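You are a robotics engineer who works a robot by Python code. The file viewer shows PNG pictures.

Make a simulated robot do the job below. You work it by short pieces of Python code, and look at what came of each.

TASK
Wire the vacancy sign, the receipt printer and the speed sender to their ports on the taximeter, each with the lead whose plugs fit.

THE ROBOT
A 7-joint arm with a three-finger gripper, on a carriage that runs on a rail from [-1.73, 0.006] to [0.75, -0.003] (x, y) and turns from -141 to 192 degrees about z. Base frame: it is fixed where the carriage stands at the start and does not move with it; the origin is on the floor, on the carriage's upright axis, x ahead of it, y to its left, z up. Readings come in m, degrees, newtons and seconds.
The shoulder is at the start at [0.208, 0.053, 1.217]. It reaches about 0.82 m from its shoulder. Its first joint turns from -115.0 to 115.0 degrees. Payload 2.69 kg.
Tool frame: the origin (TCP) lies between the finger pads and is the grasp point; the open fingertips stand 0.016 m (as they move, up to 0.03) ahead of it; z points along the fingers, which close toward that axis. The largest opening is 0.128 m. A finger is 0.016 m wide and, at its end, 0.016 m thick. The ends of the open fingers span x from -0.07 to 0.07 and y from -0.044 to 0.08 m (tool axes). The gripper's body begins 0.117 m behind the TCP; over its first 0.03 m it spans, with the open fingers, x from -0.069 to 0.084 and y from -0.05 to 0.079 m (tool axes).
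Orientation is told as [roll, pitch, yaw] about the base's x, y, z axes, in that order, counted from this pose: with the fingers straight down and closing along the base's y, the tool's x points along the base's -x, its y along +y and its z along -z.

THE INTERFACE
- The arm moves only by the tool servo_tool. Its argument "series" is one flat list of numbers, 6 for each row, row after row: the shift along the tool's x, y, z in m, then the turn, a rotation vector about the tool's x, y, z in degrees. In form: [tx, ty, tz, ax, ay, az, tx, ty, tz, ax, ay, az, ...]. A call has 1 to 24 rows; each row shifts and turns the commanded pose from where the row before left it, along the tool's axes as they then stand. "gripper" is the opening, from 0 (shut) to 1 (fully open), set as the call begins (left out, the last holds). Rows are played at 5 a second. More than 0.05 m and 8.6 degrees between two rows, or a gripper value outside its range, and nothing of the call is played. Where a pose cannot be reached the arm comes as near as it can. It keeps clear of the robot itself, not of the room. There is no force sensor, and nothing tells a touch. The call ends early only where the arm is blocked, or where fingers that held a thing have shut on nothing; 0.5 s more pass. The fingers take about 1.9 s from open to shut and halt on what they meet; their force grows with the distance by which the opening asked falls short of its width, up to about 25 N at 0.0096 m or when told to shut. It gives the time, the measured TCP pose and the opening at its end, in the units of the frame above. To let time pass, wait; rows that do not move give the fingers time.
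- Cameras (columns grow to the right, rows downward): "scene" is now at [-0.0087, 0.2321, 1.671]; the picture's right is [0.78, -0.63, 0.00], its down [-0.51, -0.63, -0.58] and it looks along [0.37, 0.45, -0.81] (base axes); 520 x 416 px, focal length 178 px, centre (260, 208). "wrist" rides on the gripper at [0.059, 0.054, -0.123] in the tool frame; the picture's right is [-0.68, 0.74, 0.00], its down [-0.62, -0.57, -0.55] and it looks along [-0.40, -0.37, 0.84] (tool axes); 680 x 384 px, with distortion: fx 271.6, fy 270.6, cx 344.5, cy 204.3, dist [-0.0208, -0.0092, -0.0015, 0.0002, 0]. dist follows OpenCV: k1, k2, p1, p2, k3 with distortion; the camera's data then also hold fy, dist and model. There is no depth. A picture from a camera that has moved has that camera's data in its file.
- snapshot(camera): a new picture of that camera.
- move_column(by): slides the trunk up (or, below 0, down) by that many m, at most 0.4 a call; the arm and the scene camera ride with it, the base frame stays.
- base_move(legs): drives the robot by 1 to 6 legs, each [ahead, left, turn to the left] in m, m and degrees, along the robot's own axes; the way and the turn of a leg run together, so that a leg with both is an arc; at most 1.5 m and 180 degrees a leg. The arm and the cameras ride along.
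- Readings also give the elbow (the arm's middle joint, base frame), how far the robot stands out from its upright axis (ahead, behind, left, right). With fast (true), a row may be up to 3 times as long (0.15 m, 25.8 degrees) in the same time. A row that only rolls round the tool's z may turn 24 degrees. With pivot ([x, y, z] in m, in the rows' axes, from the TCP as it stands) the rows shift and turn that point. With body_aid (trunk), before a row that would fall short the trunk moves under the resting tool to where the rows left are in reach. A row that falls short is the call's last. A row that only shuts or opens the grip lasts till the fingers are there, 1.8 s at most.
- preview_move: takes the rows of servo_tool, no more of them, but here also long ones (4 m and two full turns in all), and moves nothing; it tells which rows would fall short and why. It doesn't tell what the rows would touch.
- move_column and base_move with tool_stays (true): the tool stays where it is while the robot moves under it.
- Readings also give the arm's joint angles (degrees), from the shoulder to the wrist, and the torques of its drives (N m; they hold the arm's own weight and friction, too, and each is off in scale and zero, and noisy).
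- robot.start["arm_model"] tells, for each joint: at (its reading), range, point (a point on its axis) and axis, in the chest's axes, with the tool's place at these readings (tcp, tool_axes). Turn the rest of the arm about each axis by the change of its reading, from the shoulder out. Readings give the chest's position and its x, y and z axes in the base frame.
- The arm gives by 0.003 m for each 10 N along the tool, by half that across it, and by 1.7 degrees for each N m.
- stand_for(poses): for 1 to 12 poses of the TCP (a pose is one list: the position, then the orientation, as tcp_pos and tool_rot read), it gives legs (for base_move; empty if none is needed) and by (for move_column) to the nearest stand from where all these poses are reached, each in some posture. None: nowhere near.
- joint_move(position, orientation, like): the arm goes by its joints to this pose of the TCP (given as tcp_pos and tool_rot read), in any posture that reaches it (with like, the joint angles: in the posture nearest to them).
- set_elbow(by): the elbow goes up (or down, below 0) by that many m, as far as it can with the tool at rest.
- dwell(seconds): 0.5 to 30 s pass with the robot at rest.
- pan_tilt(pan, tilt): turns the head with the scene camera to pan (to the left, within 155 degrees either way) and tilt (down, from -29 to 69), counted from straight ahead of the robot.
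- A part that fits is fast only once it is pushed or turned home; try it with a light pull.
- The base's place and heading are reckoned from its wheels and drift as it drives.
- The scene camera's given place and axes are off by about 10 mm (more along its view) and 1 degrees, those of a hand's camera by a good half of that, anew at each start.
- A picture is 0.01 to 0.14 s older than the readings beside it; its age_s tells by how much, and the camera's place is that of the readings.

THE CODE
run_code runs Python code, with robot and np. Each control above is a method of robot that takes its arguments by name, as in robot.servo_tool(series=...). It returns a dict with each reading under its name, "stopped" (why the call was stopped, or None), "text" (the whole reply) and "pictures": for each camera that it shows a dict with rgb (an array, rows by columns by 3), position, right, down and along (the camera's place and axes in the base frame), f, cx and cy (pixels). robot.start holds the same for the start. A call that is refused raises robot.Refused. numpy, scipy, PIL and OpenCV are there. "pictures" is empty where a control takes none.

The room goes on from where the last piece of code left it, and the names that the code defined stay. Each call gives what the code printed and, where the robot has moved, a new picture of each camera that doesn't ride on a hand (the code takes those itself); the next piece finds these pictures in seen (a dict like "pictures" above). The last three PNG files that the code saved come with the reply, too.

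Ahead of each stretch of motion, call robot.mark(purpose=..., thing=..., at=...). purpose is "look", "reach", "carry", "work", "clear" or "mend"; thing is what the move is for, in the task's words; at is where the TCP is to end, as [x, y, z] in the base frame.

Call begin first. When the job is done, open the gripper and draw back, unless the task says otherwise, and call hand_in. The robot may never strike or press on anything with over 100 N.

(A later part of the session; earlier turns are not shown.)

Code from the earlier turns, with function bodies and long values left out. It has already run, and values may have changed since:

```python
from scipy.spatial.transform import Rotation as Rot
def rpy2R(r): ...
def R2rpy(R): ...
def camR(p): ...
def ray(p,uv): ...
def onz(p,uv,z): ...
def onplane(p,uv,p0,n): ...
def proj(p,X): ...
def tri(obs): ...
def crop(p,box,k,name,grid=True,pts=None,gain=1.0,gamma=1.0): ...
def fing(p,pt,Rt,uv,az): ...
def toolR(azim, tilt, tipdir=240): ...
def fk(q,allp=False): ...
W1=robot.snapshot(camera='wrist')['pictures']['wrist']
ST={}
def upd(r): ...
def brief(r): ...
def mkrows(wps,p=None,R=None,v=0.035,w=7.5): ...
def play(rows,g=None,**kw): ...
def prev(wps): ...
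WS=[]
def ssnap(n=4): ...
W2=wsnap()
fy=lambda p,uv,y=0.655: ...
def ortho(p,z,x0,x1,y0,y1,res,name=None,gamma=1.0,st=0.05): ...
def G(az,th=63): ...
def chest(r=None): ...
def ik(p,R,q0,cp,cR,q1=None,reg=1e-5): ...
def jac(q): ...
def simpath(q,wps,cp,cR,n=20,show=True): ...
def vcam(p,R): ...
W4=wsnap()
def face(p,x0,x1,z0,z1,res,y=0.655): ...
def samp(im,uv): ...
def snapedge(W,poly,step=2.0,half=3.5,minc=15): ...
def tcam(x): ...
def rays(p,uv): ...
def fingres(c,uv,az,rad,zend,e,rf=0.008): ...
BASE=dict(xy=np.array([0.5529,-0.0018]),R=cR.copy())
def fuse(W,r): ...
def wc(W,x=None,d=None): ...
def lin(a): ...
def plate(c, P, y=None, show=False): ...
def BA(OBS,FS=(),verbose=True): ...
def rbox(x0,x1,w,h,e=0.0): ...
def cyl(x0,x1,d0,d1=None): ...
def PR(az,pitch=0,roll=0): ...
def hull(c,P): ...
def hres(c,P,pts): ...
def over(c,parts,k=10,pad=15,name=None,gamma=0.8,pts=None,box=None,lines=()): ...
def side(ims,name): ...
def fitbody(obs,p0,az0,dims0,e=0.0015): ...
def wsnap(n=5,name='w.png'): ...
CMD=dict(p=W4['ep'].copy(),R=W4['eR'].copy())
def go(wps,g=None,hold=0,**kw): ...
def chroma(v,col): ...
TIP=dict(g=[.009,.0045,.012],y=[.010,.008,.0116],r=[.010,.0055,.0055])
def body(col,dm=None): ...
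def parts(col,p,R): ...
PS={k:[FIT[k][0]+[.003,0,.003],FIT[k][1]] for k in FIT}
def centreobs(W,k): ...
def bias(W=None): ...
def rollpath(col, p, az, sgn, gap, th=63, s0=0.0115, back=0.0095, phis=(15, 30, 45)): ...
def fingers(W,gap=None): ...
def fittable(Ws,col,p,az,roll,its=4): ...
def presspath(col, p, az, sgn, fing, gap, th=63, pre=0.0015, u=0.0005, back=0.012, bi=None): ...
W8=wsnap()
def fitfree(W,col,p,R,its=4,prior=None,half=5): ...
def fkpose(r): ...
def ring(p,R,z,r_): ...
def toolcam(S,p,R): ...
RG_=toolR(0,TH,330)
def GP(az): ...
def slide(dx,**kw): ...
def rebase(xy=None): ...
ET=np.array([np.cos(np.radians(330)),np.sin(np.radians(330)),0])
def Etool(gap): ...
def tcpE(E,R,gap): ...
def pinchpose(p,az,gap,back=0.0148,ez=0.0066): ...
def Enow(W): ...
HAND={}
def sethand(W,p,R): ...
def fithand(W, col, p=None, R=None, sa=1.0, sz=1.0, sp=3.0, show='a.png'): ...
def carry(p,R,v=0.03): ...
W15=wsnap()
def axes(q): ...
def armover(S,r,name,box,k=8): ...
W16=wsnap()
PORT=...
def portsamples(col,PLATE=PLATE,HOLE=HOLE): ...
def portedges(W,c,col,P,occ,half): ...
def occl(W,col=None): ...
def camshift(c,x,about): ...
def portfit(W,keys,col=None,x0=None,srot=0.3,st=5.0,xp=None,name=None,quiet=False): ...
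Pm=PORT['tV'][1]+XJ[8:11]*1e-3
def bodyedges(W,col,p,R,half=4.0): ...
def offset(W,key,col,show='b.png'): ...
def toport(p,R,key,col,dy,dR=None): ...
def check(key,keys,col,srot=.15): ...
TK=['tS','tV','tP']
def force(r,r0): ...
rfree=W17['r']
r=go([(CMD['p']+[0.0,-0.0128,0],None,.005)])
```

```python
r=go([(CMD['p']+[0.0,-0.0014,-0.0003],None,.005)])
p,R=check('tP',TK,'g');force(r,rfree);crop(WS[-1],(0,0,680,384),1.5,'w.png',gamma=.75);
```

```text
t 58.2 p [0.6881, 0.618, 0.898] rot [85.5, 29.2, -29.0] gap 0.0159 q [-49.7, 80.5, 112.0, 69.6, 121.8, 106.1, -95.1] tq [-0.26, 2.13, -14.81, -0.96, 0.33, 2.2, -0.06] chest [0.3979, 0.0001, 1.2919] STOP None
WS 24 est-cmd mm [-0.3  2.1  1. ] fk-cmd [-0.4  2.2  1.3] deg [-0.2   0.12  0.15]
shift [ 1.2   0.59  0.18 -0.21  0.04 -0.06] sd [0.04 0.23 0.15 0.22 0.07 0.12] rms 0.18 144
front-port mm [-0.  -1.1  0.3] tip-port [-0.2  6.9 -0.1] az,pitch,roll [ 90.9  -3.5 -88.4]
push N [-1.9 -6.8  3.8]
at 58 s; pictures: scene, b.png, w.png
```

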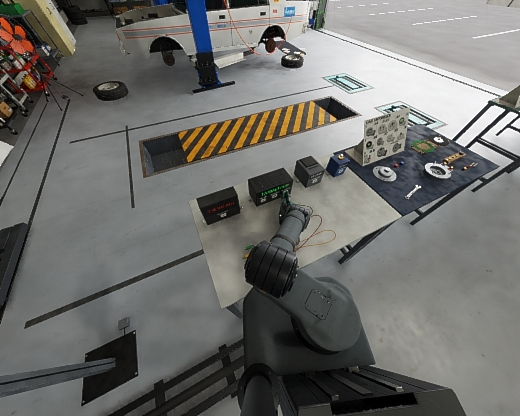

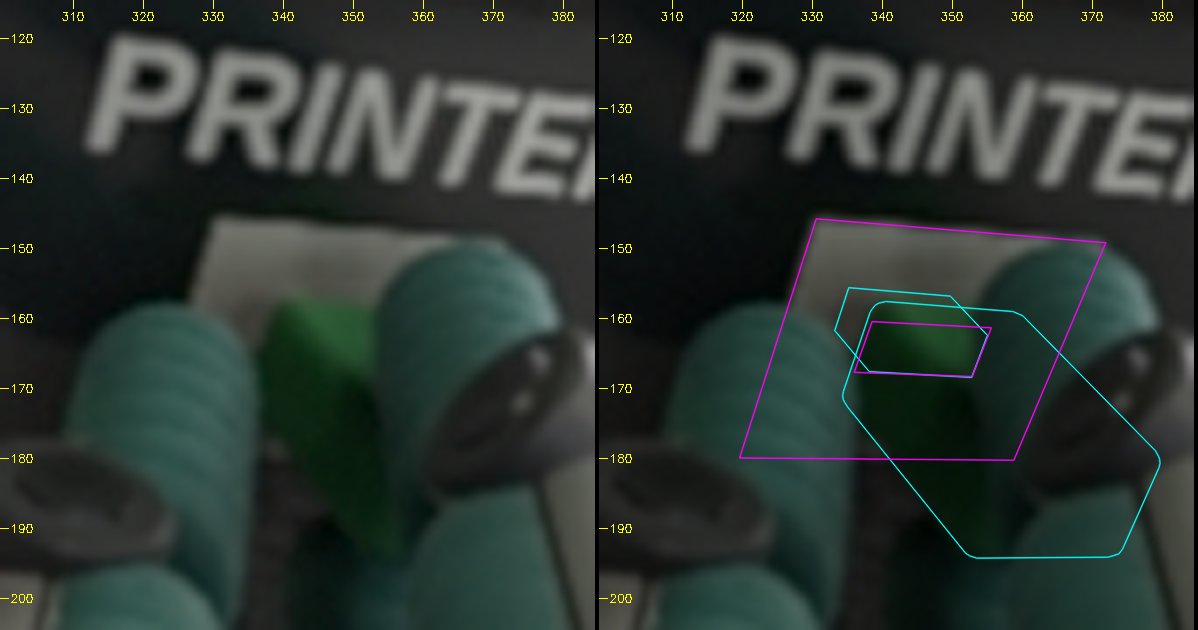

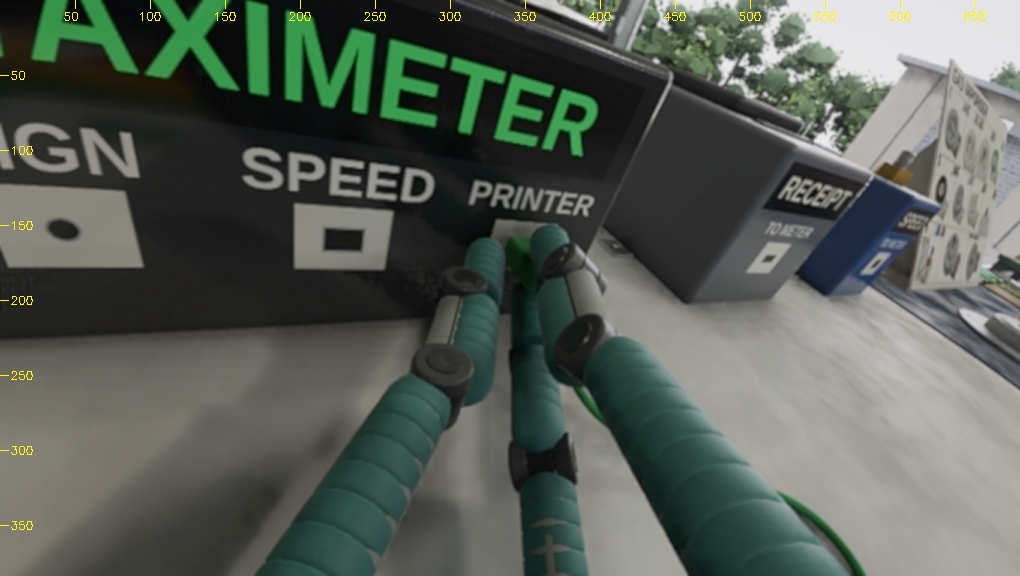

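```python
TIP['g']=[.0073,.0046,.012]
def release(g=0.19,dy=0.0017):
    p0=CMD['p']+[0,dy,0];R=CMD['R'];top=R@ET;z=R[:,2]
    return [(p0,R),(p0,R),(p0-z*0.016+top*0.003,R,.008),(p0-z*0.04+top*0.012+[0,0,0.012],R,.015)]
wp=release()
robot.mark(purpose='clear',thing='plug in the PRINTER port',at=[float(x) for x in wp[-1][0]])
r=go(wp,g=0.19)
W25=wsnap(name=None);crop(W25,(280,80,480,230),5,'a.png',gamma=.7)
def pregrasp(p,az,gap,d=0.05): return (pinchpose(p,az,gap)-GP(az)[:,2]*d+[0,0,0.006],GP(az),0.02)
def via(p,az,roll,pitch=0,v=0.035):
    R=PR(az,pitch,roll)@RG_;return (tcpE(p,R,0.02),R,v)
wp=[via([0.62,0.56,0.945],108,-60),via([0.50,0.49,0.94],150,-18),pregrasp(*PS['g2'],0.024)]
prev(wp)
robot.mark(purpose='reach',thing='second plug of the printer lead',at=[float(x) for x in pinchpose(*PS['g2'],0.024)])
r=go(wp)
W26=wsnap();crop(ssnap(),(220,150,370,280),7,'b.png',gamma=.7);
```

```text
t 60.1 p [0.6612, 0.5863, 0.9096] rot [85.7, 29.2, -29.0] gap 0.0247 q [-58.2, 90.8, 109.1, 78.4, 116.3, 113.8, -101.6] tq [-0.32, -0.27, -14.89, -0.98, -0.18, 1.36, 0.12] chest [0.3972, -0.0007, 1.2915] STOP None
WS 25 est-cmd mm [ 1.3 -0.3 -1.4] fk-cmd [ 1.3  0.  -1.2] deg [-0.05  0.04  0.01]
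19 every row is in reach
t 64.4 p [0.4362, 0.4421, 0.9081] rot [-44.2, 50.6, -48.6] gap 0.0247 q [-17.1, 42.9, 88.5, 83.8, 15.1, 81.6, 11.9] tq [-0.24, -0.34, -14.24, 0.37, 0.06, 1.54, 0.04] chest [0.3977, -0.0015, 1.2902] STOP None
WS 26 est-cmd mm [-1.  -0.8  1.1] fk-cmd [-1.7 -0.7  2.3] deg [ 0.15 -0.04 -0.05]
at 64 s; pictures: scene, a.png, w.png, b.png
```

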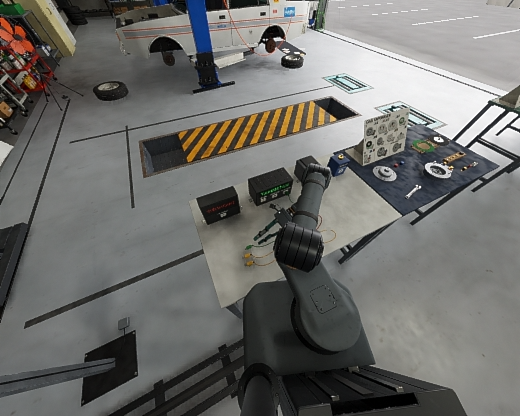

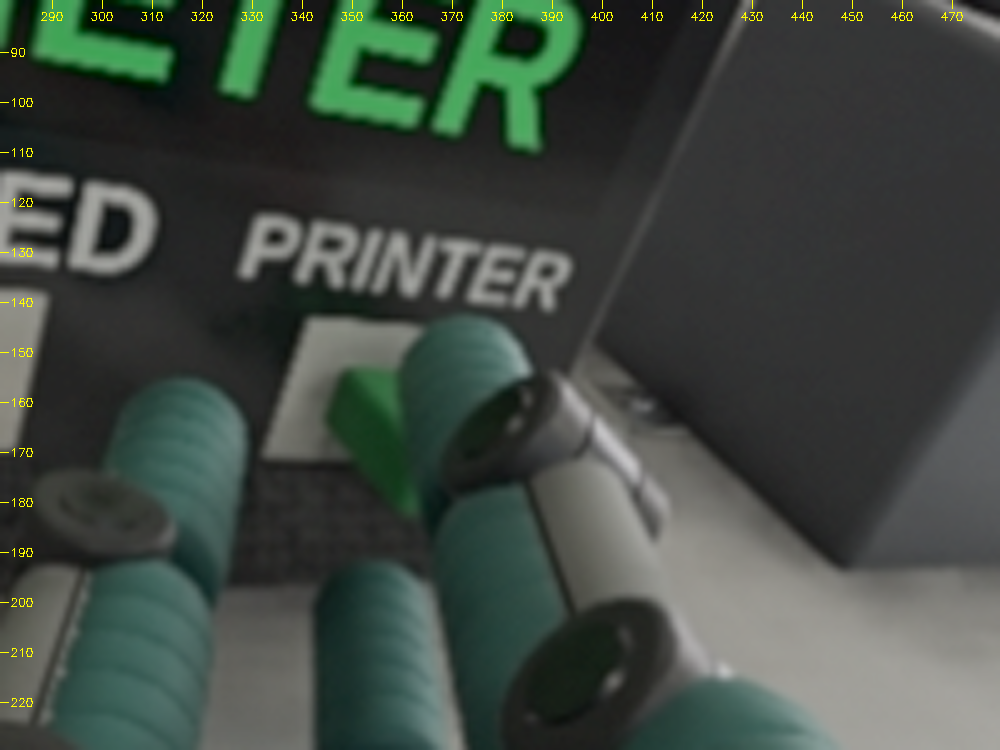

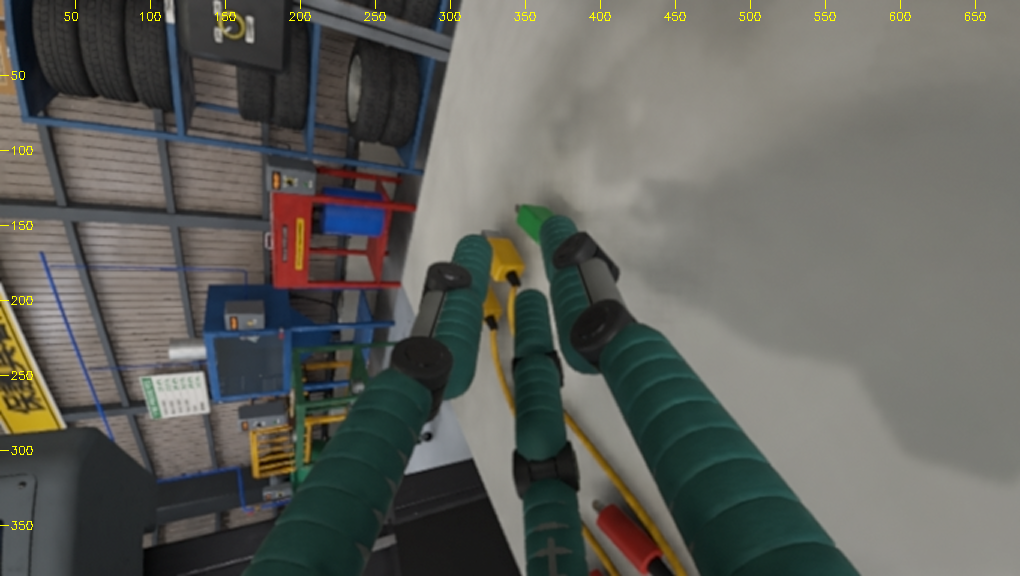

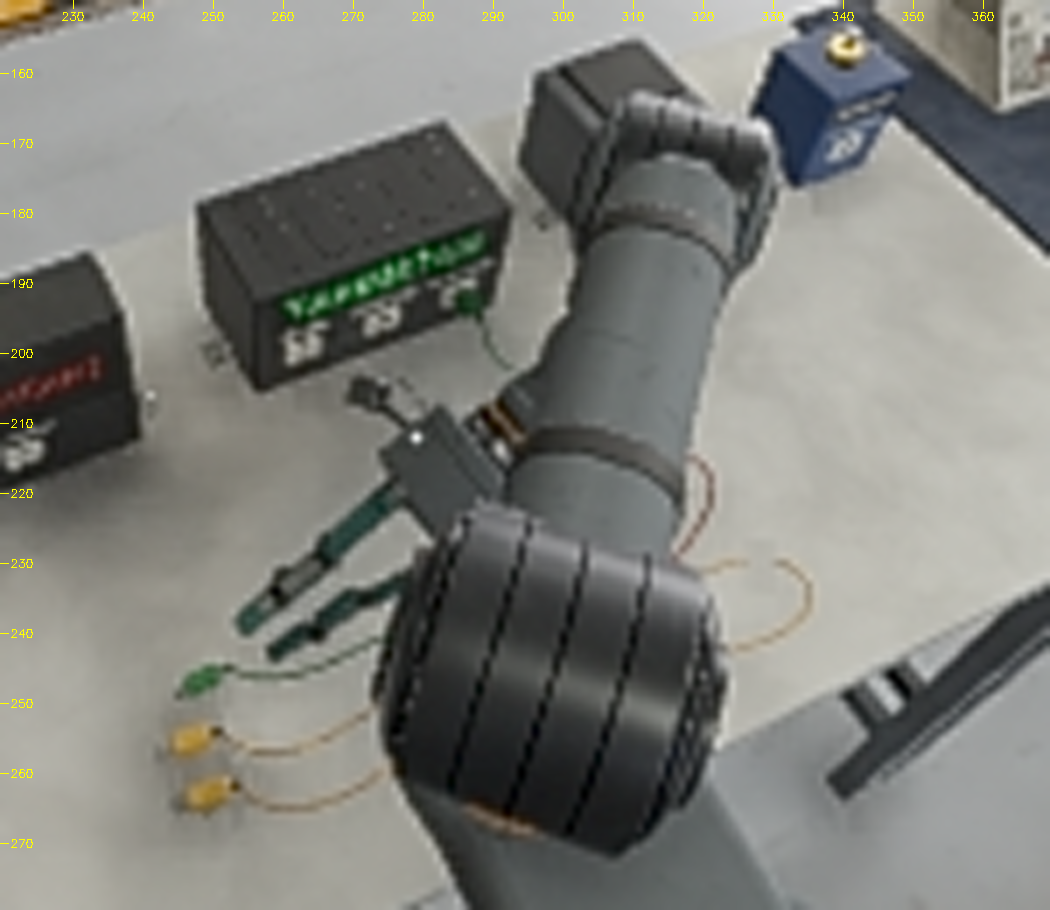

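```python
def fkpose(r):
    z=1.2376+(0.136-r['trunk travel left (down, up)'][1]);zc=r['chest position'][2]
    z=(z+zc)/2 if abs(z-zc)<0.0016 else zc
    p,R=fk(r['joint angles']);return np.r_[BASE['xy'],z]+BASE['R']@p,Rot.from_matrix(BASE['R']@R).as_matrix()
print([(W['r']['trunk travel left (down, up)'][1],W['r']['chest position'][2]) for W in WS[12:]])
fuse(W26,ST['r']);print(bias())
p,az,ED=fittable([W26],'g',PS['g2'][0],190,0);a=over(wc(W26),parts('g',p,PR(az)),k=9,pad=8,pts=ED[0]);PS['g2']=[p,az]
p,az,ED=fittable([W26],'y',*PS['y1'],0);b=over(wc(W26),parts('y',p,PR(az)),k=9,pad=8,pts=ED[0]);side([a,b],'a.png')
# other ports
c16=camshift(wc(W16),W16['x'],W16['ab']);print(onplane(c16,(476,161.5),Pm,[0,1,0]),onplane(c16,(550.5,167),Pm,[0,1,0]))
print(tri([(c16,(476,161.5)),(wc(W2),(119.5,194))]),tri([(c16,(550.5,167)),(wc(W1),(328.5,311))]),tri([(wc(W4),(543.3,234.3)),(wc(W8),(489,249)),(wc(W15),(258.3,125))]))
```

```text
[(0.082, 1.2927), (0.082, 1.2922), (0.082, 1.2922), (0.082, 1.2922), (0.082, 1.2921), (0.082, 1.2921), (0.082, 1.2921), (0.082, 1.2922), (0.082, 1.2923), (0.082, 1.2923), (0.082, 1.292), (0.082, 1.2908), (0.082, 1.2919), (0.082, 1.2915), (0.082, 1.2902)]
[ 0.001   0.0008 -0.0007]
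g front [0.3546 0.4375 0.8596] az 183.6 rms 0.32 49
y front [0.3301 0.4011 0.8596] az 171.9 rms 0.16 43
[0.9234 0.6568 0.895 ] [1.1305 0.6568 0.8957]
(array([0.9253, 0.6579, 0.8944]), [array([-0., -0.]), array([ 0., -0.])]) (array([1.1382, 0.6593, 0.8943]), [array([0.1, 0.1]), array([0.1, 0. ])]) (array([0.3167, 0.6547, 0.8985]), [array([0.2, 0.4]), array([-2., -0.]), array([-0.9, -0.6])])
at 64 s; pictures: a.png
```

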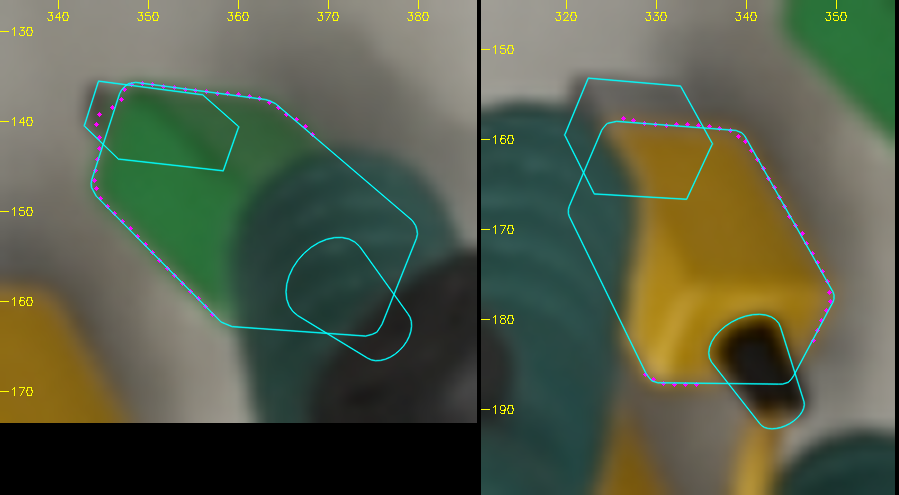

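```python
p,az=PS['g2'][0]+[.0003,.0004,0],183.3
tp=pinchpose(p,az,0.0247,back=0.0165,ez=0.0070)+bias()
r=go([(tp-GP(az)[:,2]*0.012+[0,0,.003],GP(az),0.014),(tp,GP(az),0.007)])
def atpinch(col,p,az,roll=0):
    W=wsnap(name=None);p2,az2,ED=fittable([W],col,p,az,roll);print('front from E',((PR(az).T@(p2-Enow(W)))*1e3).round(1))
    side([crop(W,(290,120,410,250),5,None,gamma=.7),over(wc(W),parts(col,p2,PR(az2,0,roll))+fingers(W)[::2],k=5,box=(290,120,410,250),pts=ED[0])],'a.png');return p2,az2
p2,az2=atpinch('g',p,az)
```

```text
t 65.9 p [0.3944, 0.4421, 0.879] rot [-44.5, 50.6, -48.7] gap 0.0247 q [-21.1, 43.3, 93.5, 83.3, 21.3, 77.2, 10.7] tq [-0.86, -0.02, -13.82, 0.72, 0.19, 1.42, 0.0] chest [0.3977, -0.0016, 1.2902] STOP None
WS 27 est-cmd mm [0.1 1.3 0.9] fk-cmd [-0.2  1.3  1.4] deg [ 0.01  0.08 -0.15]
g front [0.3553 0.4382 0.8596] az 182.2 rms 0.24 62
front from E [17.3  1.9  1.6]
at 66 s; pictures: scene, a.png
```

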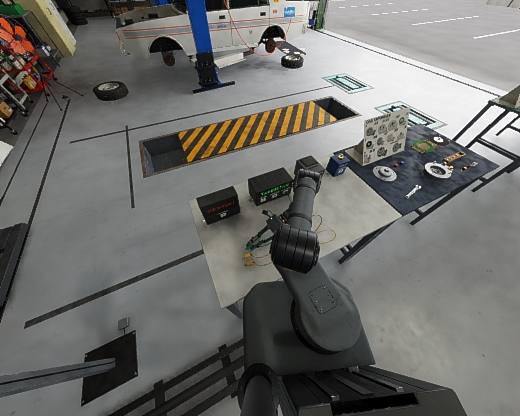

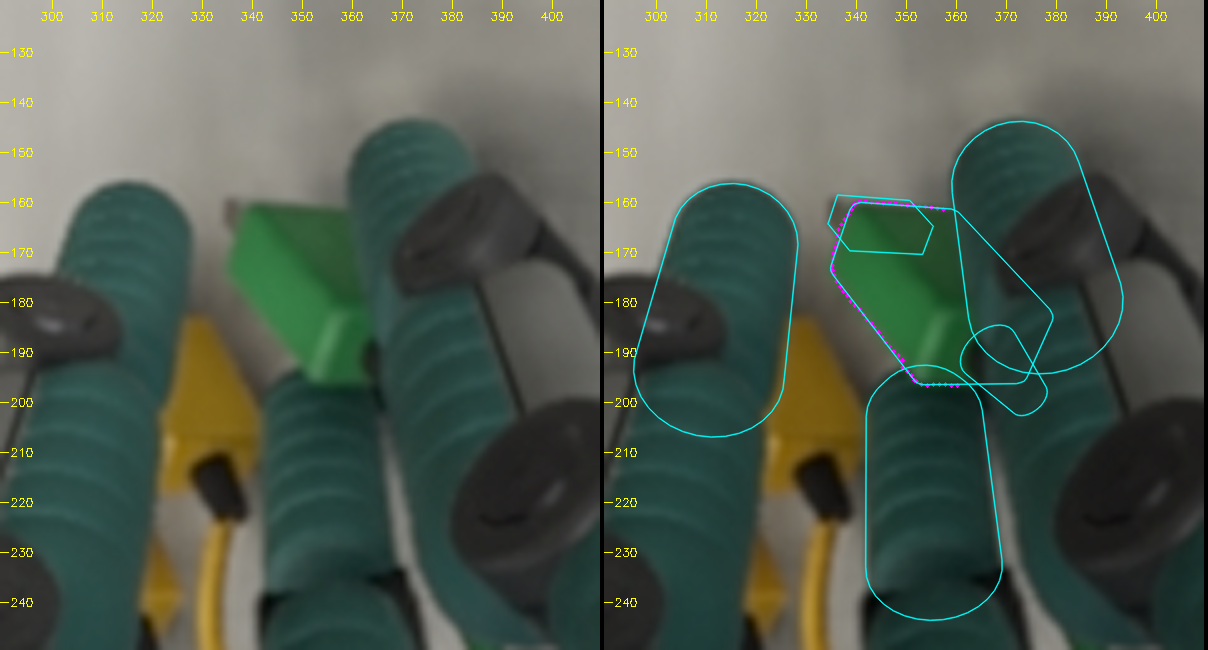

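```python
tp=CMD['p']+PR(az)@[0.0007,0.0019,-0.0008]
r=go([(tp,None)],g=0.05,hold=3)
W28=wsnap(name=None);fithand(W28,'g',p2,PR(az))
```

```text
t 66.7 p [0.3935, 0.4409, 0.8779] rot [-44.5, 50.6, -48.7] gap 0.0161 q [-21.2, 43.5, 93.6, 83.6, 21.5, 76.8, 10.5] tq [-0.49, 0.05, -14.28, 1.04, 0.08, 1.39, 0.02] chest [0.3978, -0.0016, 1.2902] STOP None
WS 28 est-cmd mm [-0.4  1.7  0.4] fk-cmd [-0.6  1.7  1.3] deg [ 0.    0.1  -0.13]
g front [0.3556 0.4386 0.8599] az,pitch,roll [-177.    -1.1   -0.4] rms 0.19 41
in hand: front from E mm [14.9  0.   1.2] rot [-0.4  1.2 -0.1]
at 67 s; pictures: scene, a.png
```

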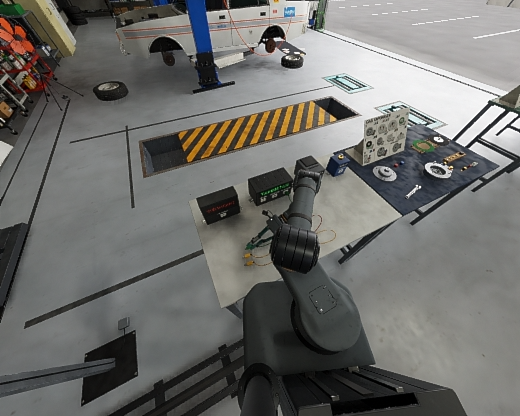

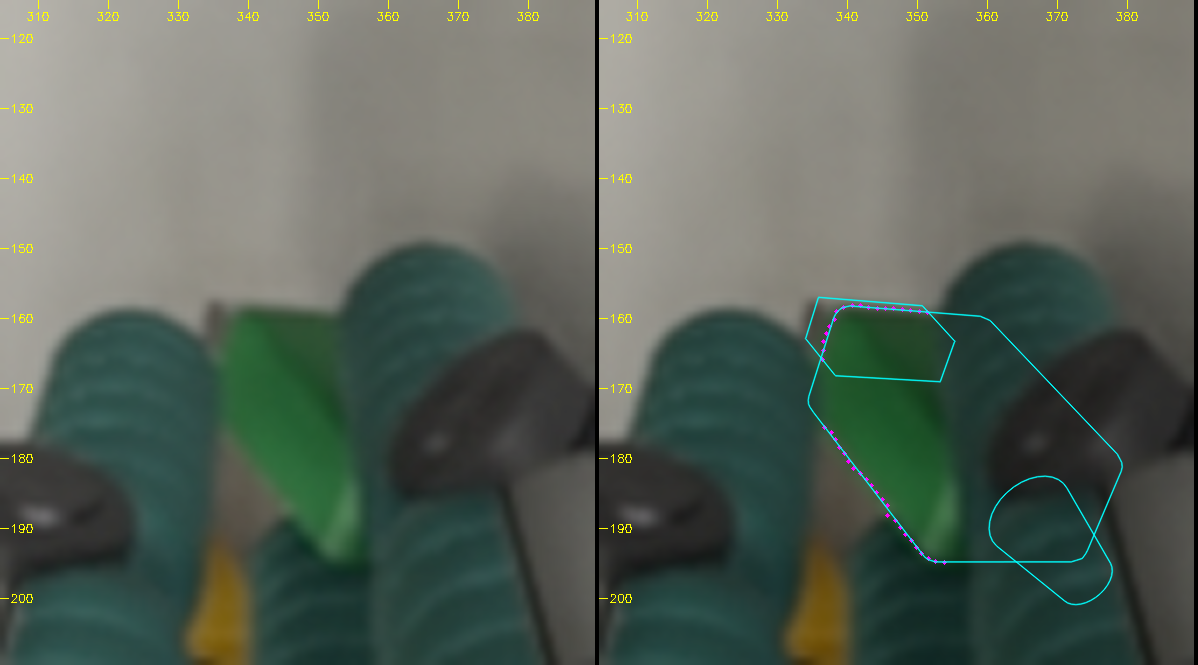

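```python
assert 0.014<ST['r']['finger_gap']<0.018
wp=[carry([0.362,0.441,0.885],PR(181,0,0),.012),carry([0.44,0.465,0.94],PR(163,0,-8),.025),carry([0.56,0.50,0.965],PR(135,0,-32)),carry([0.68,0.54,0.965],PR(102,-3,-72))]
prev(wp)
robot.mark(purpose='carry',thing='printer lead plug to the receipt printer',at=[0.905,0.605,0.899])
r=go(wp)
W29=wsnap();fithand(W29,'g');crop(ssnap(),(220,150,370,280),7,'b.png',gamma=.7);
```

```text
19 every row is in reach
t 71.2 p [0.671, 0.4986, 0.9744] rot [75.1, 44.4, -23.4] gap 0.0161 q [-46.2, 108.1, 89.5, 105.6, 80.4, 102.5, -90.8] tq [-1.12, 0.49, -14.27, 1.17, -0.39, 1.26, -0.06] chest [0.3975, -0.0025, 1.2916] STOP None
WS 29 est-cmd mm [-0.1 -1.3  0.5] fk-cmd [-0.3 -1.1  0.6] deg [ 0.11  0.01 -0.07]
g front [0.6772 0.5391 0.967 ] az,pitch,roll [109.1   0.2 -73.6] rms 0.57 26
in hand: front from E mm [15.8 -0.5  4.1] rot [-2.1 -6.5 -0.9]
at 71 s; pictures: scene, w.png, a.png, b.png
```

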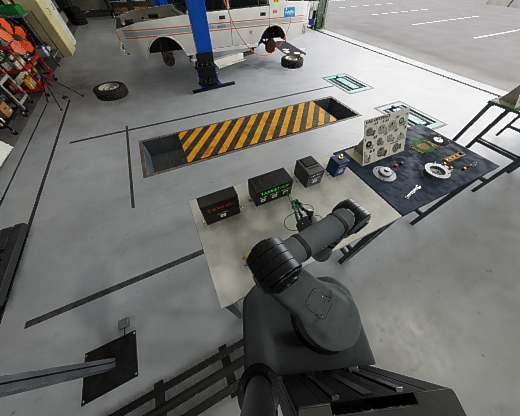

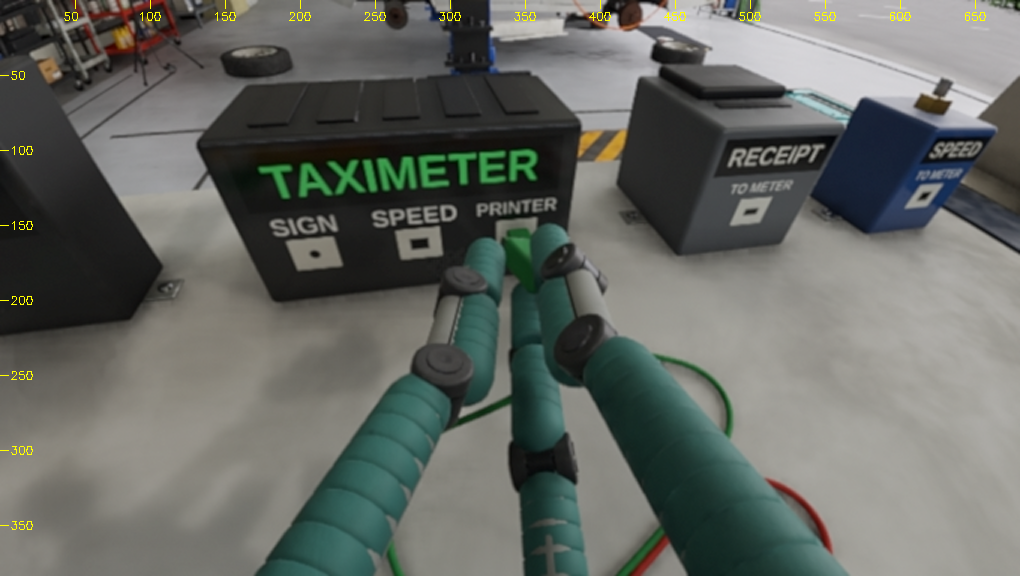

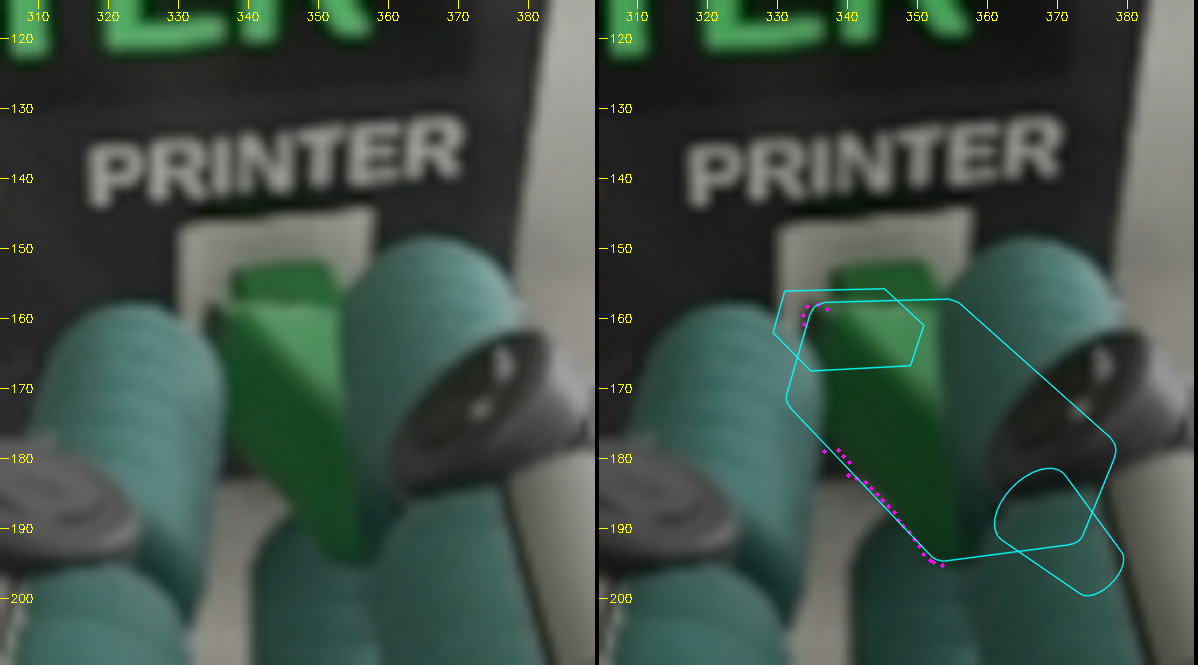

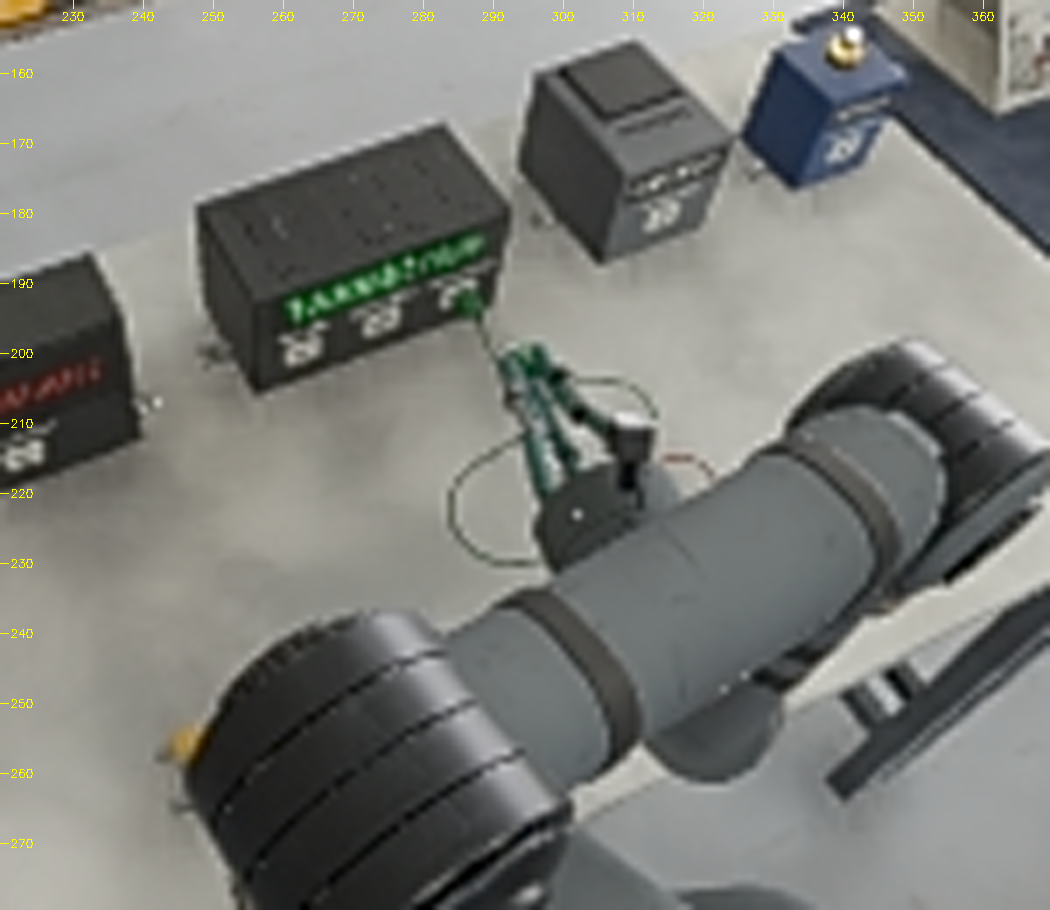

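```python
fithand(W28,'g',p2,PR(az),show=None);H28=dict(HAND)
PORT['pr']=('g',np.array([0.9237,Pm[1],Pm[2]]));PORT['snd']=('y',np.array([1.133,Pm[1],Pm[2]]));PORT['sign']=('r',np.array([0.3145,Pm[1],Pm[2]]))
portfit(W29,['tS','tV','pr'],'g',srot=.15);c=camshift(wc(W29),W29['x'],W29['ab']);print(onplane(c,(500,140.5),Pm,[0,1,0]),onplane(c,(617,130),Pm,[0,1,0]))
r=slide(0.20);rebase()
W30=wsnap(name=None);fithand(W30,'g',sa=.5,sz=.5,sp=2,show='c.png');HAND.update(H28)
wp=[carry([0.915,0.59,0.925],PR(93,-3,-86),.02),carry([0.9235,0.622,0.903],PR(90,-3.2,-90),.013)]
prev(wp);r=go(wp)
W31=wsnap();portfit(W31,['pr','snd'],'g',srot=.15);p,R=offset(W31,'pr','g')
```

```text
g front [0.3556 0.4386 0.8599] az,pitch,roll [-177.    -1.1   -0.4] rms 0.19 41
in hand: front from E mm [14.9  0.   1.2] rot [-0.4  1.2 -0.1]
shift [1.63 0.07 0.63 0.05 0.04 0.  ] sd [0.26 0.3  0.35 0.15 0.05 0.07] rms 0.14 224
[0.9236 0.6568 0.8954] [1.1372 0.6568 0.8955]
t 73.1 p [0.8696, 0.4976, 0.9743] rot [75.1, 44.4, -23.7] gap 0.0161 q [-46.2, 108.1, 89.5, 105.6, 80.4, 102.5, -90.7] tq [-0.45, -0.45, -14.17, 0.68, -0.59, 1.07, 0.01] chest [0.5973, -0.0016, 1.2916] STOP None
[0.5988, -0.0055, 69.2]
WS 30 est-cmd mm [-0.6 -0.3 -0.2] fk-cmd [0. 0. 0.] deg [-0.01 -0.01 -0.07]
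g front [0.8791 0.5376 0.9659] az,pitch,roll [104.3  -2.4 -72.1] rms 0.51 40
in hand: front from E mm [14.7  0.1  2. ] rot [-0.6 -1.4  0.3]
8 every row is in reach
t 75.2 p [0.9046, 0.584, 0.9067] rot [86.8, 28.8, -27.6] gap 0.0161 q [-46.0, 84.7, 111.1, 73.8, 110.5, 111.2, -100.0] tq [0.06, -0.07, -14.93, -1.04, -0.02, 1.26, -0.01] chest [0.5947, -0.002, 1.2917] STOP None
WS 31 est-cmd mm [0.7 0.8 0.8] fk-cmd [1.2 1.2 1. ] deg [ 0.22 -0.14 -0.22]
shift [ 0.73  1.17 -0.05  0.03  0.01  0.08] sd [0.29 0.65 0.33 0.15 0.07 0.12] rms 0.18 132
front-port mm [  1.4 -32.9   8.6] tip-port [  1.4 -25.6   8.2] az,pitch,roll [ 89.9  -3.  -90.1]
at 75 s; pictures: scene, c.png, w.png, b.png
```

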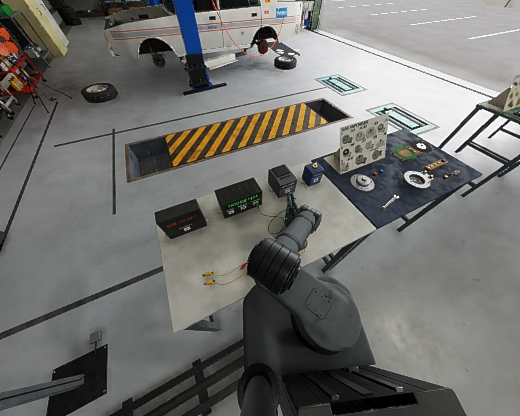

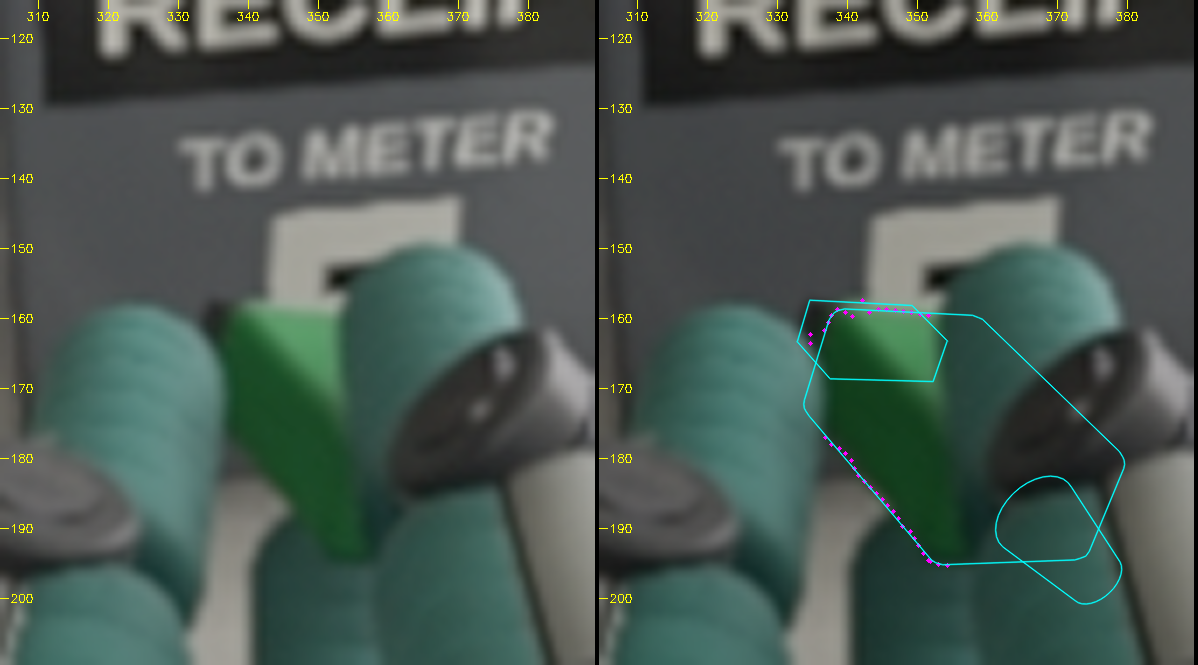

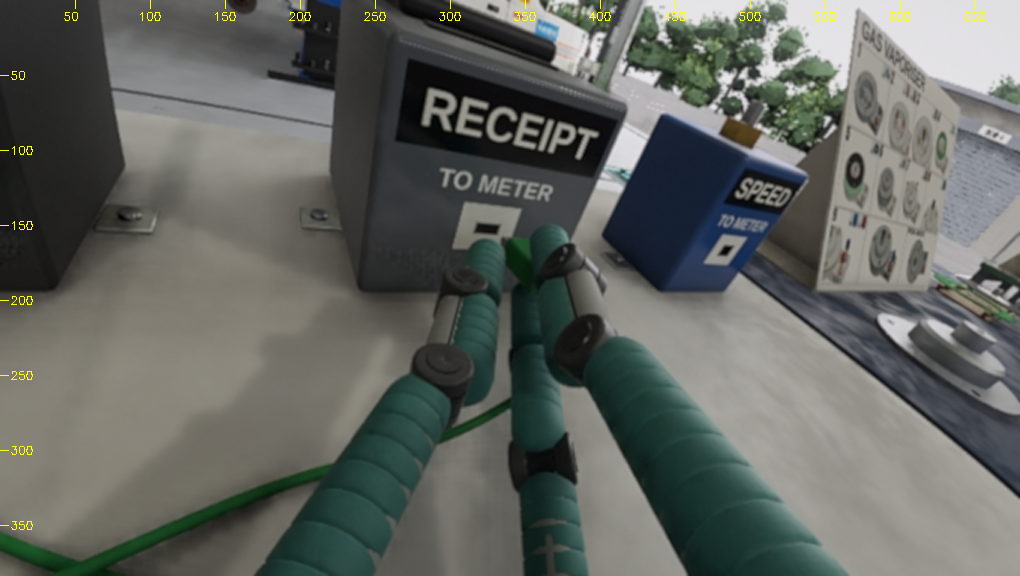

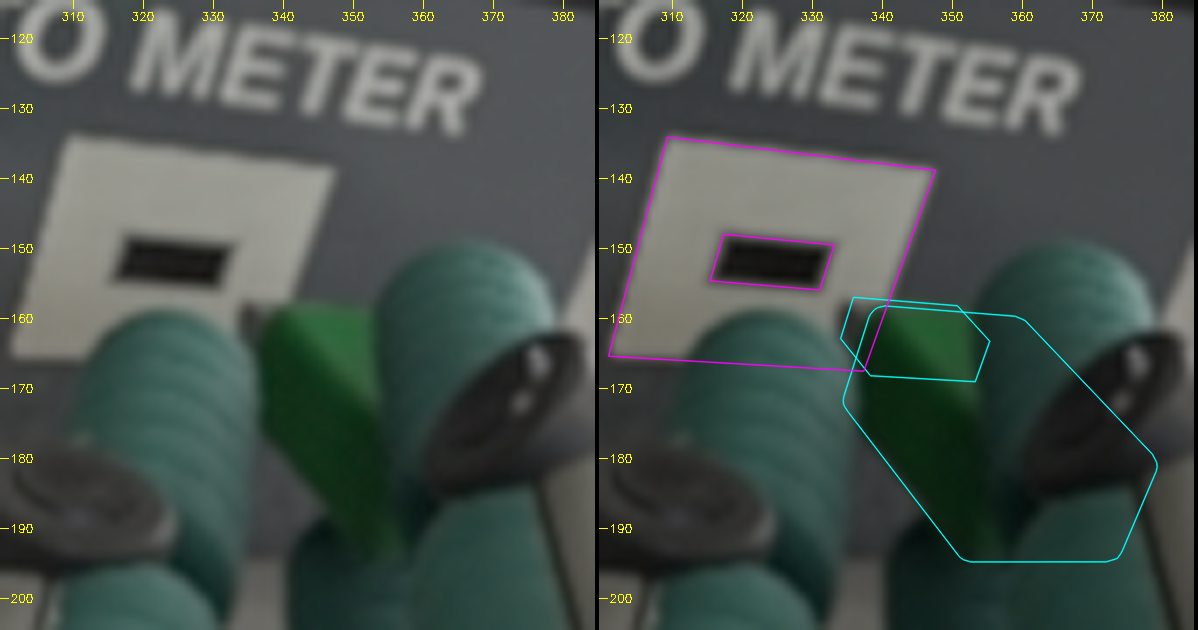

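```python
PORT['snd']=('y',np.array([1.137,Pm[1],Pm[2]]))
HAND['p']=HAND['p']+HAND['R'][:,2]*0.0004;HAND['R']=HAND['R']@Rot.from_euler('y',-1.2,degrees=True).as_matrix()
PK=['pr','snd'];portfit(W31,PK,'g',srot=.12,st=np.array([5,1.5,.8]),xp=[0,0,.6,0,0,0]);p,R=offset(W31,'pr','g',None)
tp,Rn=toport(p,R,'pr','g',-0.0035)
r=go([(tp+[0,-0.006,0.0005],Rn,.009),(tp,Rn,.004)])
def check(key,keys,col,srot=.12,st=np.array([2,1.5,1.])):
    x=WS[-1]['x'];W=wsnap(name=None);portfit(W,keys,col,xp=np.r_[x[:3],0,0,0],srot=srot,st=st);return offset(W,key,col)
p,R=check('pr',PK,'g');rfree=r
```

```text
shift [-0.32 -0.57  0.8   0.05 -0.11 -0.15] sd [0.3  0.67 0.34 0.13 0.07 0.13] rms 0.22 133
front-port mm [ -0.1 -34.6   9.5] tip-port [ -0.2 -27.3   9.1] az,pitch,roll [ 90.8  -2.9 -90.2]
t 76.6 p [0.9041, 0.6077, 0.895] rot [86.6, 28.8, -27.6] gap 0.0161 q [-43.3, 77.6, 113.6, 69.0, 116.2, 108.6, -97.2] tq [-0.86, -0.12, -15.45, -1.34, 0.01, 1.44, -0.04] chest [0.5949, -0.0021, 1.2917] STOP None
WS 32 est-cmd mm [-1.1 -0.5 -0.6] fk-cmd [-0.8 -0.3 -0.2] deg [ 0.14 -0.1  -0.15]
shift [-0.53 -1.29  1.09  0.04 -0.03 -0.08] sd [0.38 0.62 0.3  0.13 0.06 0.11] rms 0.23 108
front-port mm [ -2.  -12.8  -0.8] tip-port [-2.1 -5.5 -1.2] az,pitch,roll [ 91.   -3.  -90.1]
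at 77 s; pictures: scene, b.png
```

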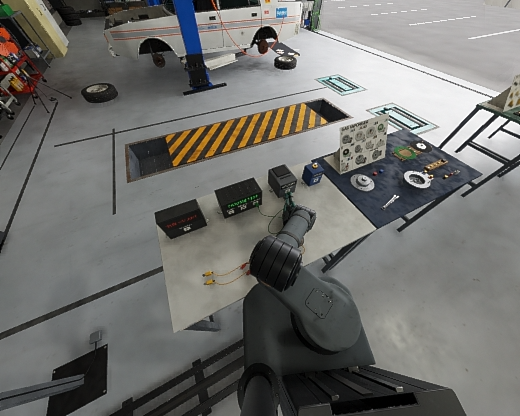

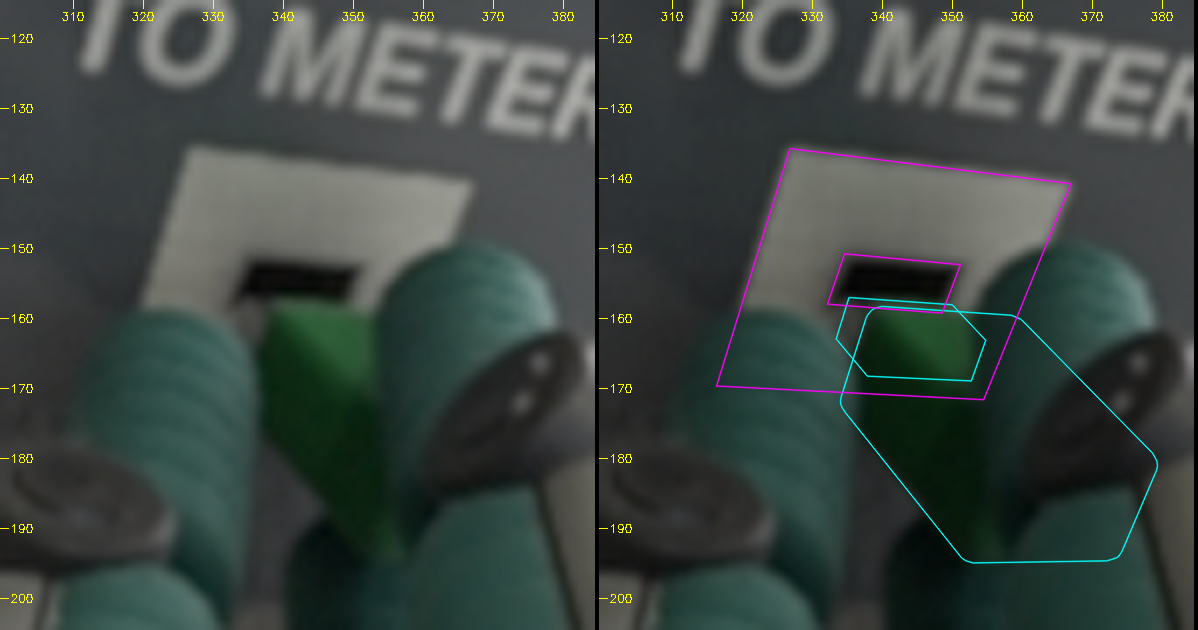

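```python
robot.mark(purpose='work',thing='push the printer lead plug into the receipt printer',at=[float(x) for x in CMD['p']+[0.002,.013,.001]])
r=go([(CMD['p']+[0.0021,0.004,0.0016],None,.003)])
p,R=check('pr',PK,'g');force(r,rfree);
```

```text
t 77.3 p [0.9057, 0.6112, 0.897] rot [86.5, 28.8, -27.7] gap 0.0161 q [-42.9, 76.9, 113.1, 69.1, 116.9, 107.9, -96.6] tq [-1.61, -0.19, -16.34, -1.83, -0.25, 1.37, -0.03] chest [0.595, -0.0024, 1.2917] STOP None
WS 33 est-cmd mm [-0.8 -1.4 -0.5] fk-cmd [-0.1 -1.2 -0.2] deg [ 0.08 -0.04 -0.16]
shift [-0.87 -1.38  1.27  0.03 -0.03  0.04] sd [0.36 0.56 0.27 0.13 0.06 0.1 ] rms 0.25 96
front-port mm [ 0.1 -9.8  1. ] tip-port [-0.  -2.5  0.6] az,pitch,roll [ 91.1  -3.1 -90. ]
push N [0.2 2.2 0.2]
at 77 s; pictures: scene, b.png
```

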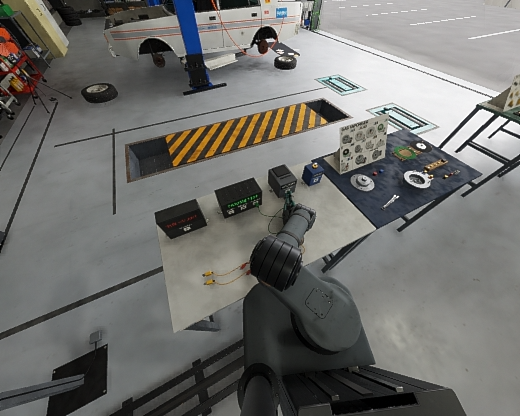

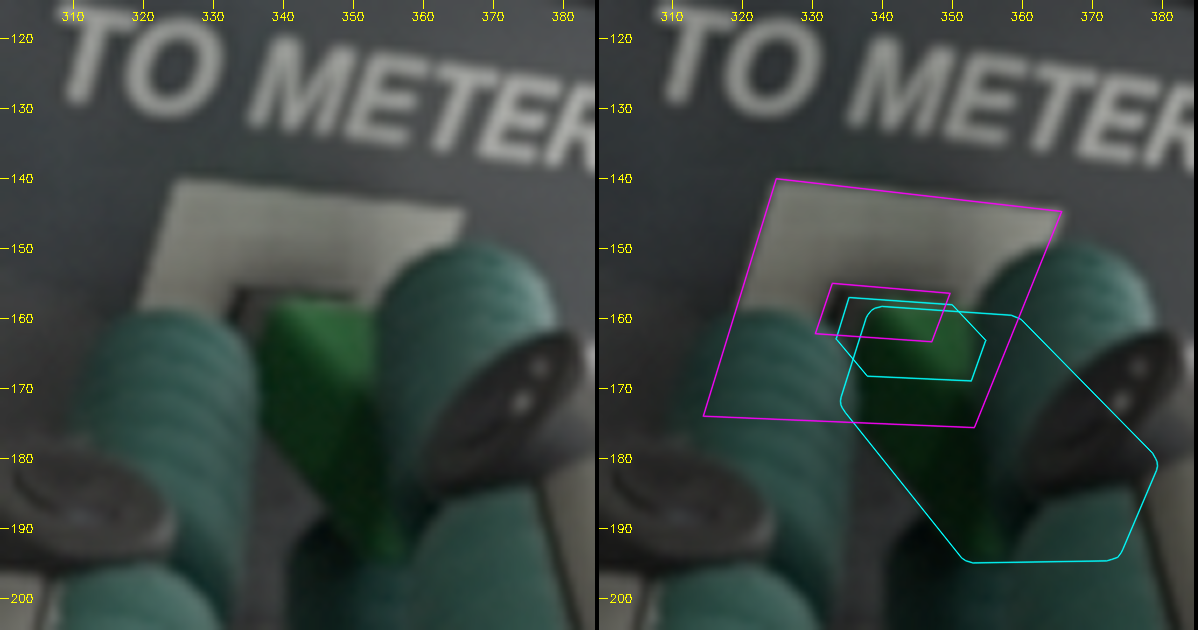

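```python
r=go([(CMD['p']+[-0.0002,0.002,-0.0003],None,.003),(CMD['p']+[-0.0002,0.0105,-0.0003],None,.0025)])
p,R=check('pr',PK,'g');force(r,rfree);
```

```text
t 78.7 p [0.9053, 0.6155, 0.8966] rot [86.5, 29.0, -27.9] gap 0.0161 q [-42.2, 75.0, 113.3, 68.3, 118.6, 107.0, -95.8] tq [-1.61, -2.86, -18.08, -3.57, -0.5, 0.99, 0.07] chest [0.5951, -0.0038, 1.2911] STOP None
WS 34 est-cmd mm [-0.4 -6.2 -1.5] fk-cmd [ 0.3 -5.3 -1.5] deg [ 0.06  0.14 -0.3 ]
shift [-0.95 -1.21  2.36  0.04 -0.09  0.05] sd [0.43 0.61 0.31 0.13 0.06 0.11] rms 0.25 91
front-port mm [ 0.3 -4.   0.8] tip-port [0.2 3.3 0.4] az,pitch,roll [ 91.   -3.1 -89.9]
push N [ 3.9 11.7 -1.9]
at 79 s; pictures: scene, b.png
```

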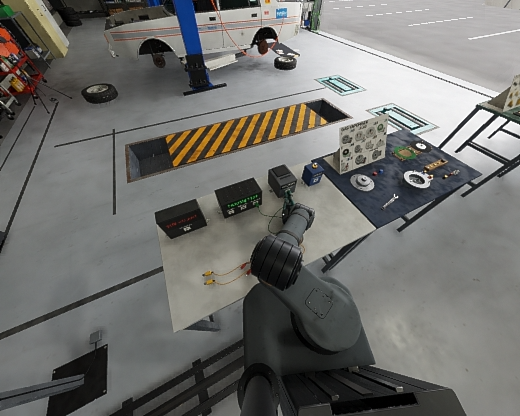

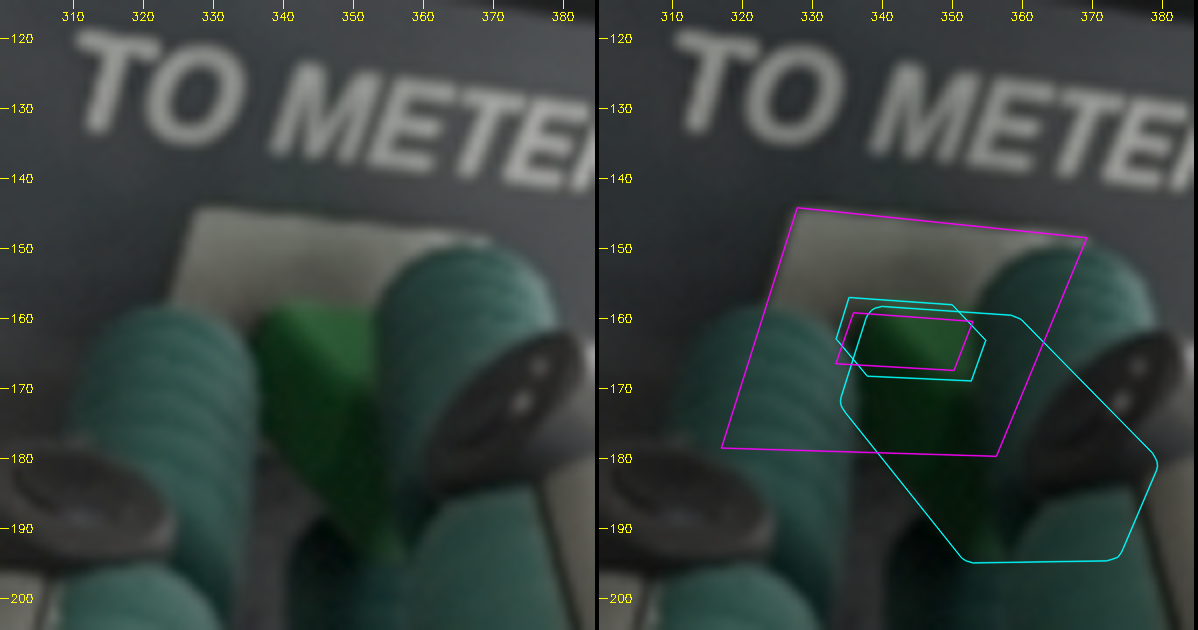

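```python
r=go([(CMD['p']+[0,0.0075,0],None,.0025)])
p,R=check('pr',PK,'g');force(r,rfree);
```

```text
t 79.4 p [0.9055, 0.6175, 0.8955] rot [86.5, 29.3, -28.3] gap 0.0161 q [-42.1, 73.7, 113.6, 67.8, 120.6, 106.8, -95.3] tq [-4.41, -5.51, -22.17, -5.66, -1.49, 0.47, 0.06] chest [0.5949, -0.0051, 1.2919] STOP None
WS 35 est-cmd mm [ -0.7 -10.9  -1.9] fk-cmd [ 0.2 -9.6 -2.2] deg [ 0.21  0.35 -0.87]
shift [-1.21 -2.3   2.64  0.03 -0.13  0.04] sd [0.44 0.6  0.32 0.12 0.07 0.11] rms 0.25 90
front-port mm [ 0.1 -2.4  0.7] tip-port [0.1 4.9 0.3] az,pitch,roll [ 90.4  -3.  -89.7]
push N [ 6.5 24.4 -2.5]
at 79 s; pictures: scene, b.png
```

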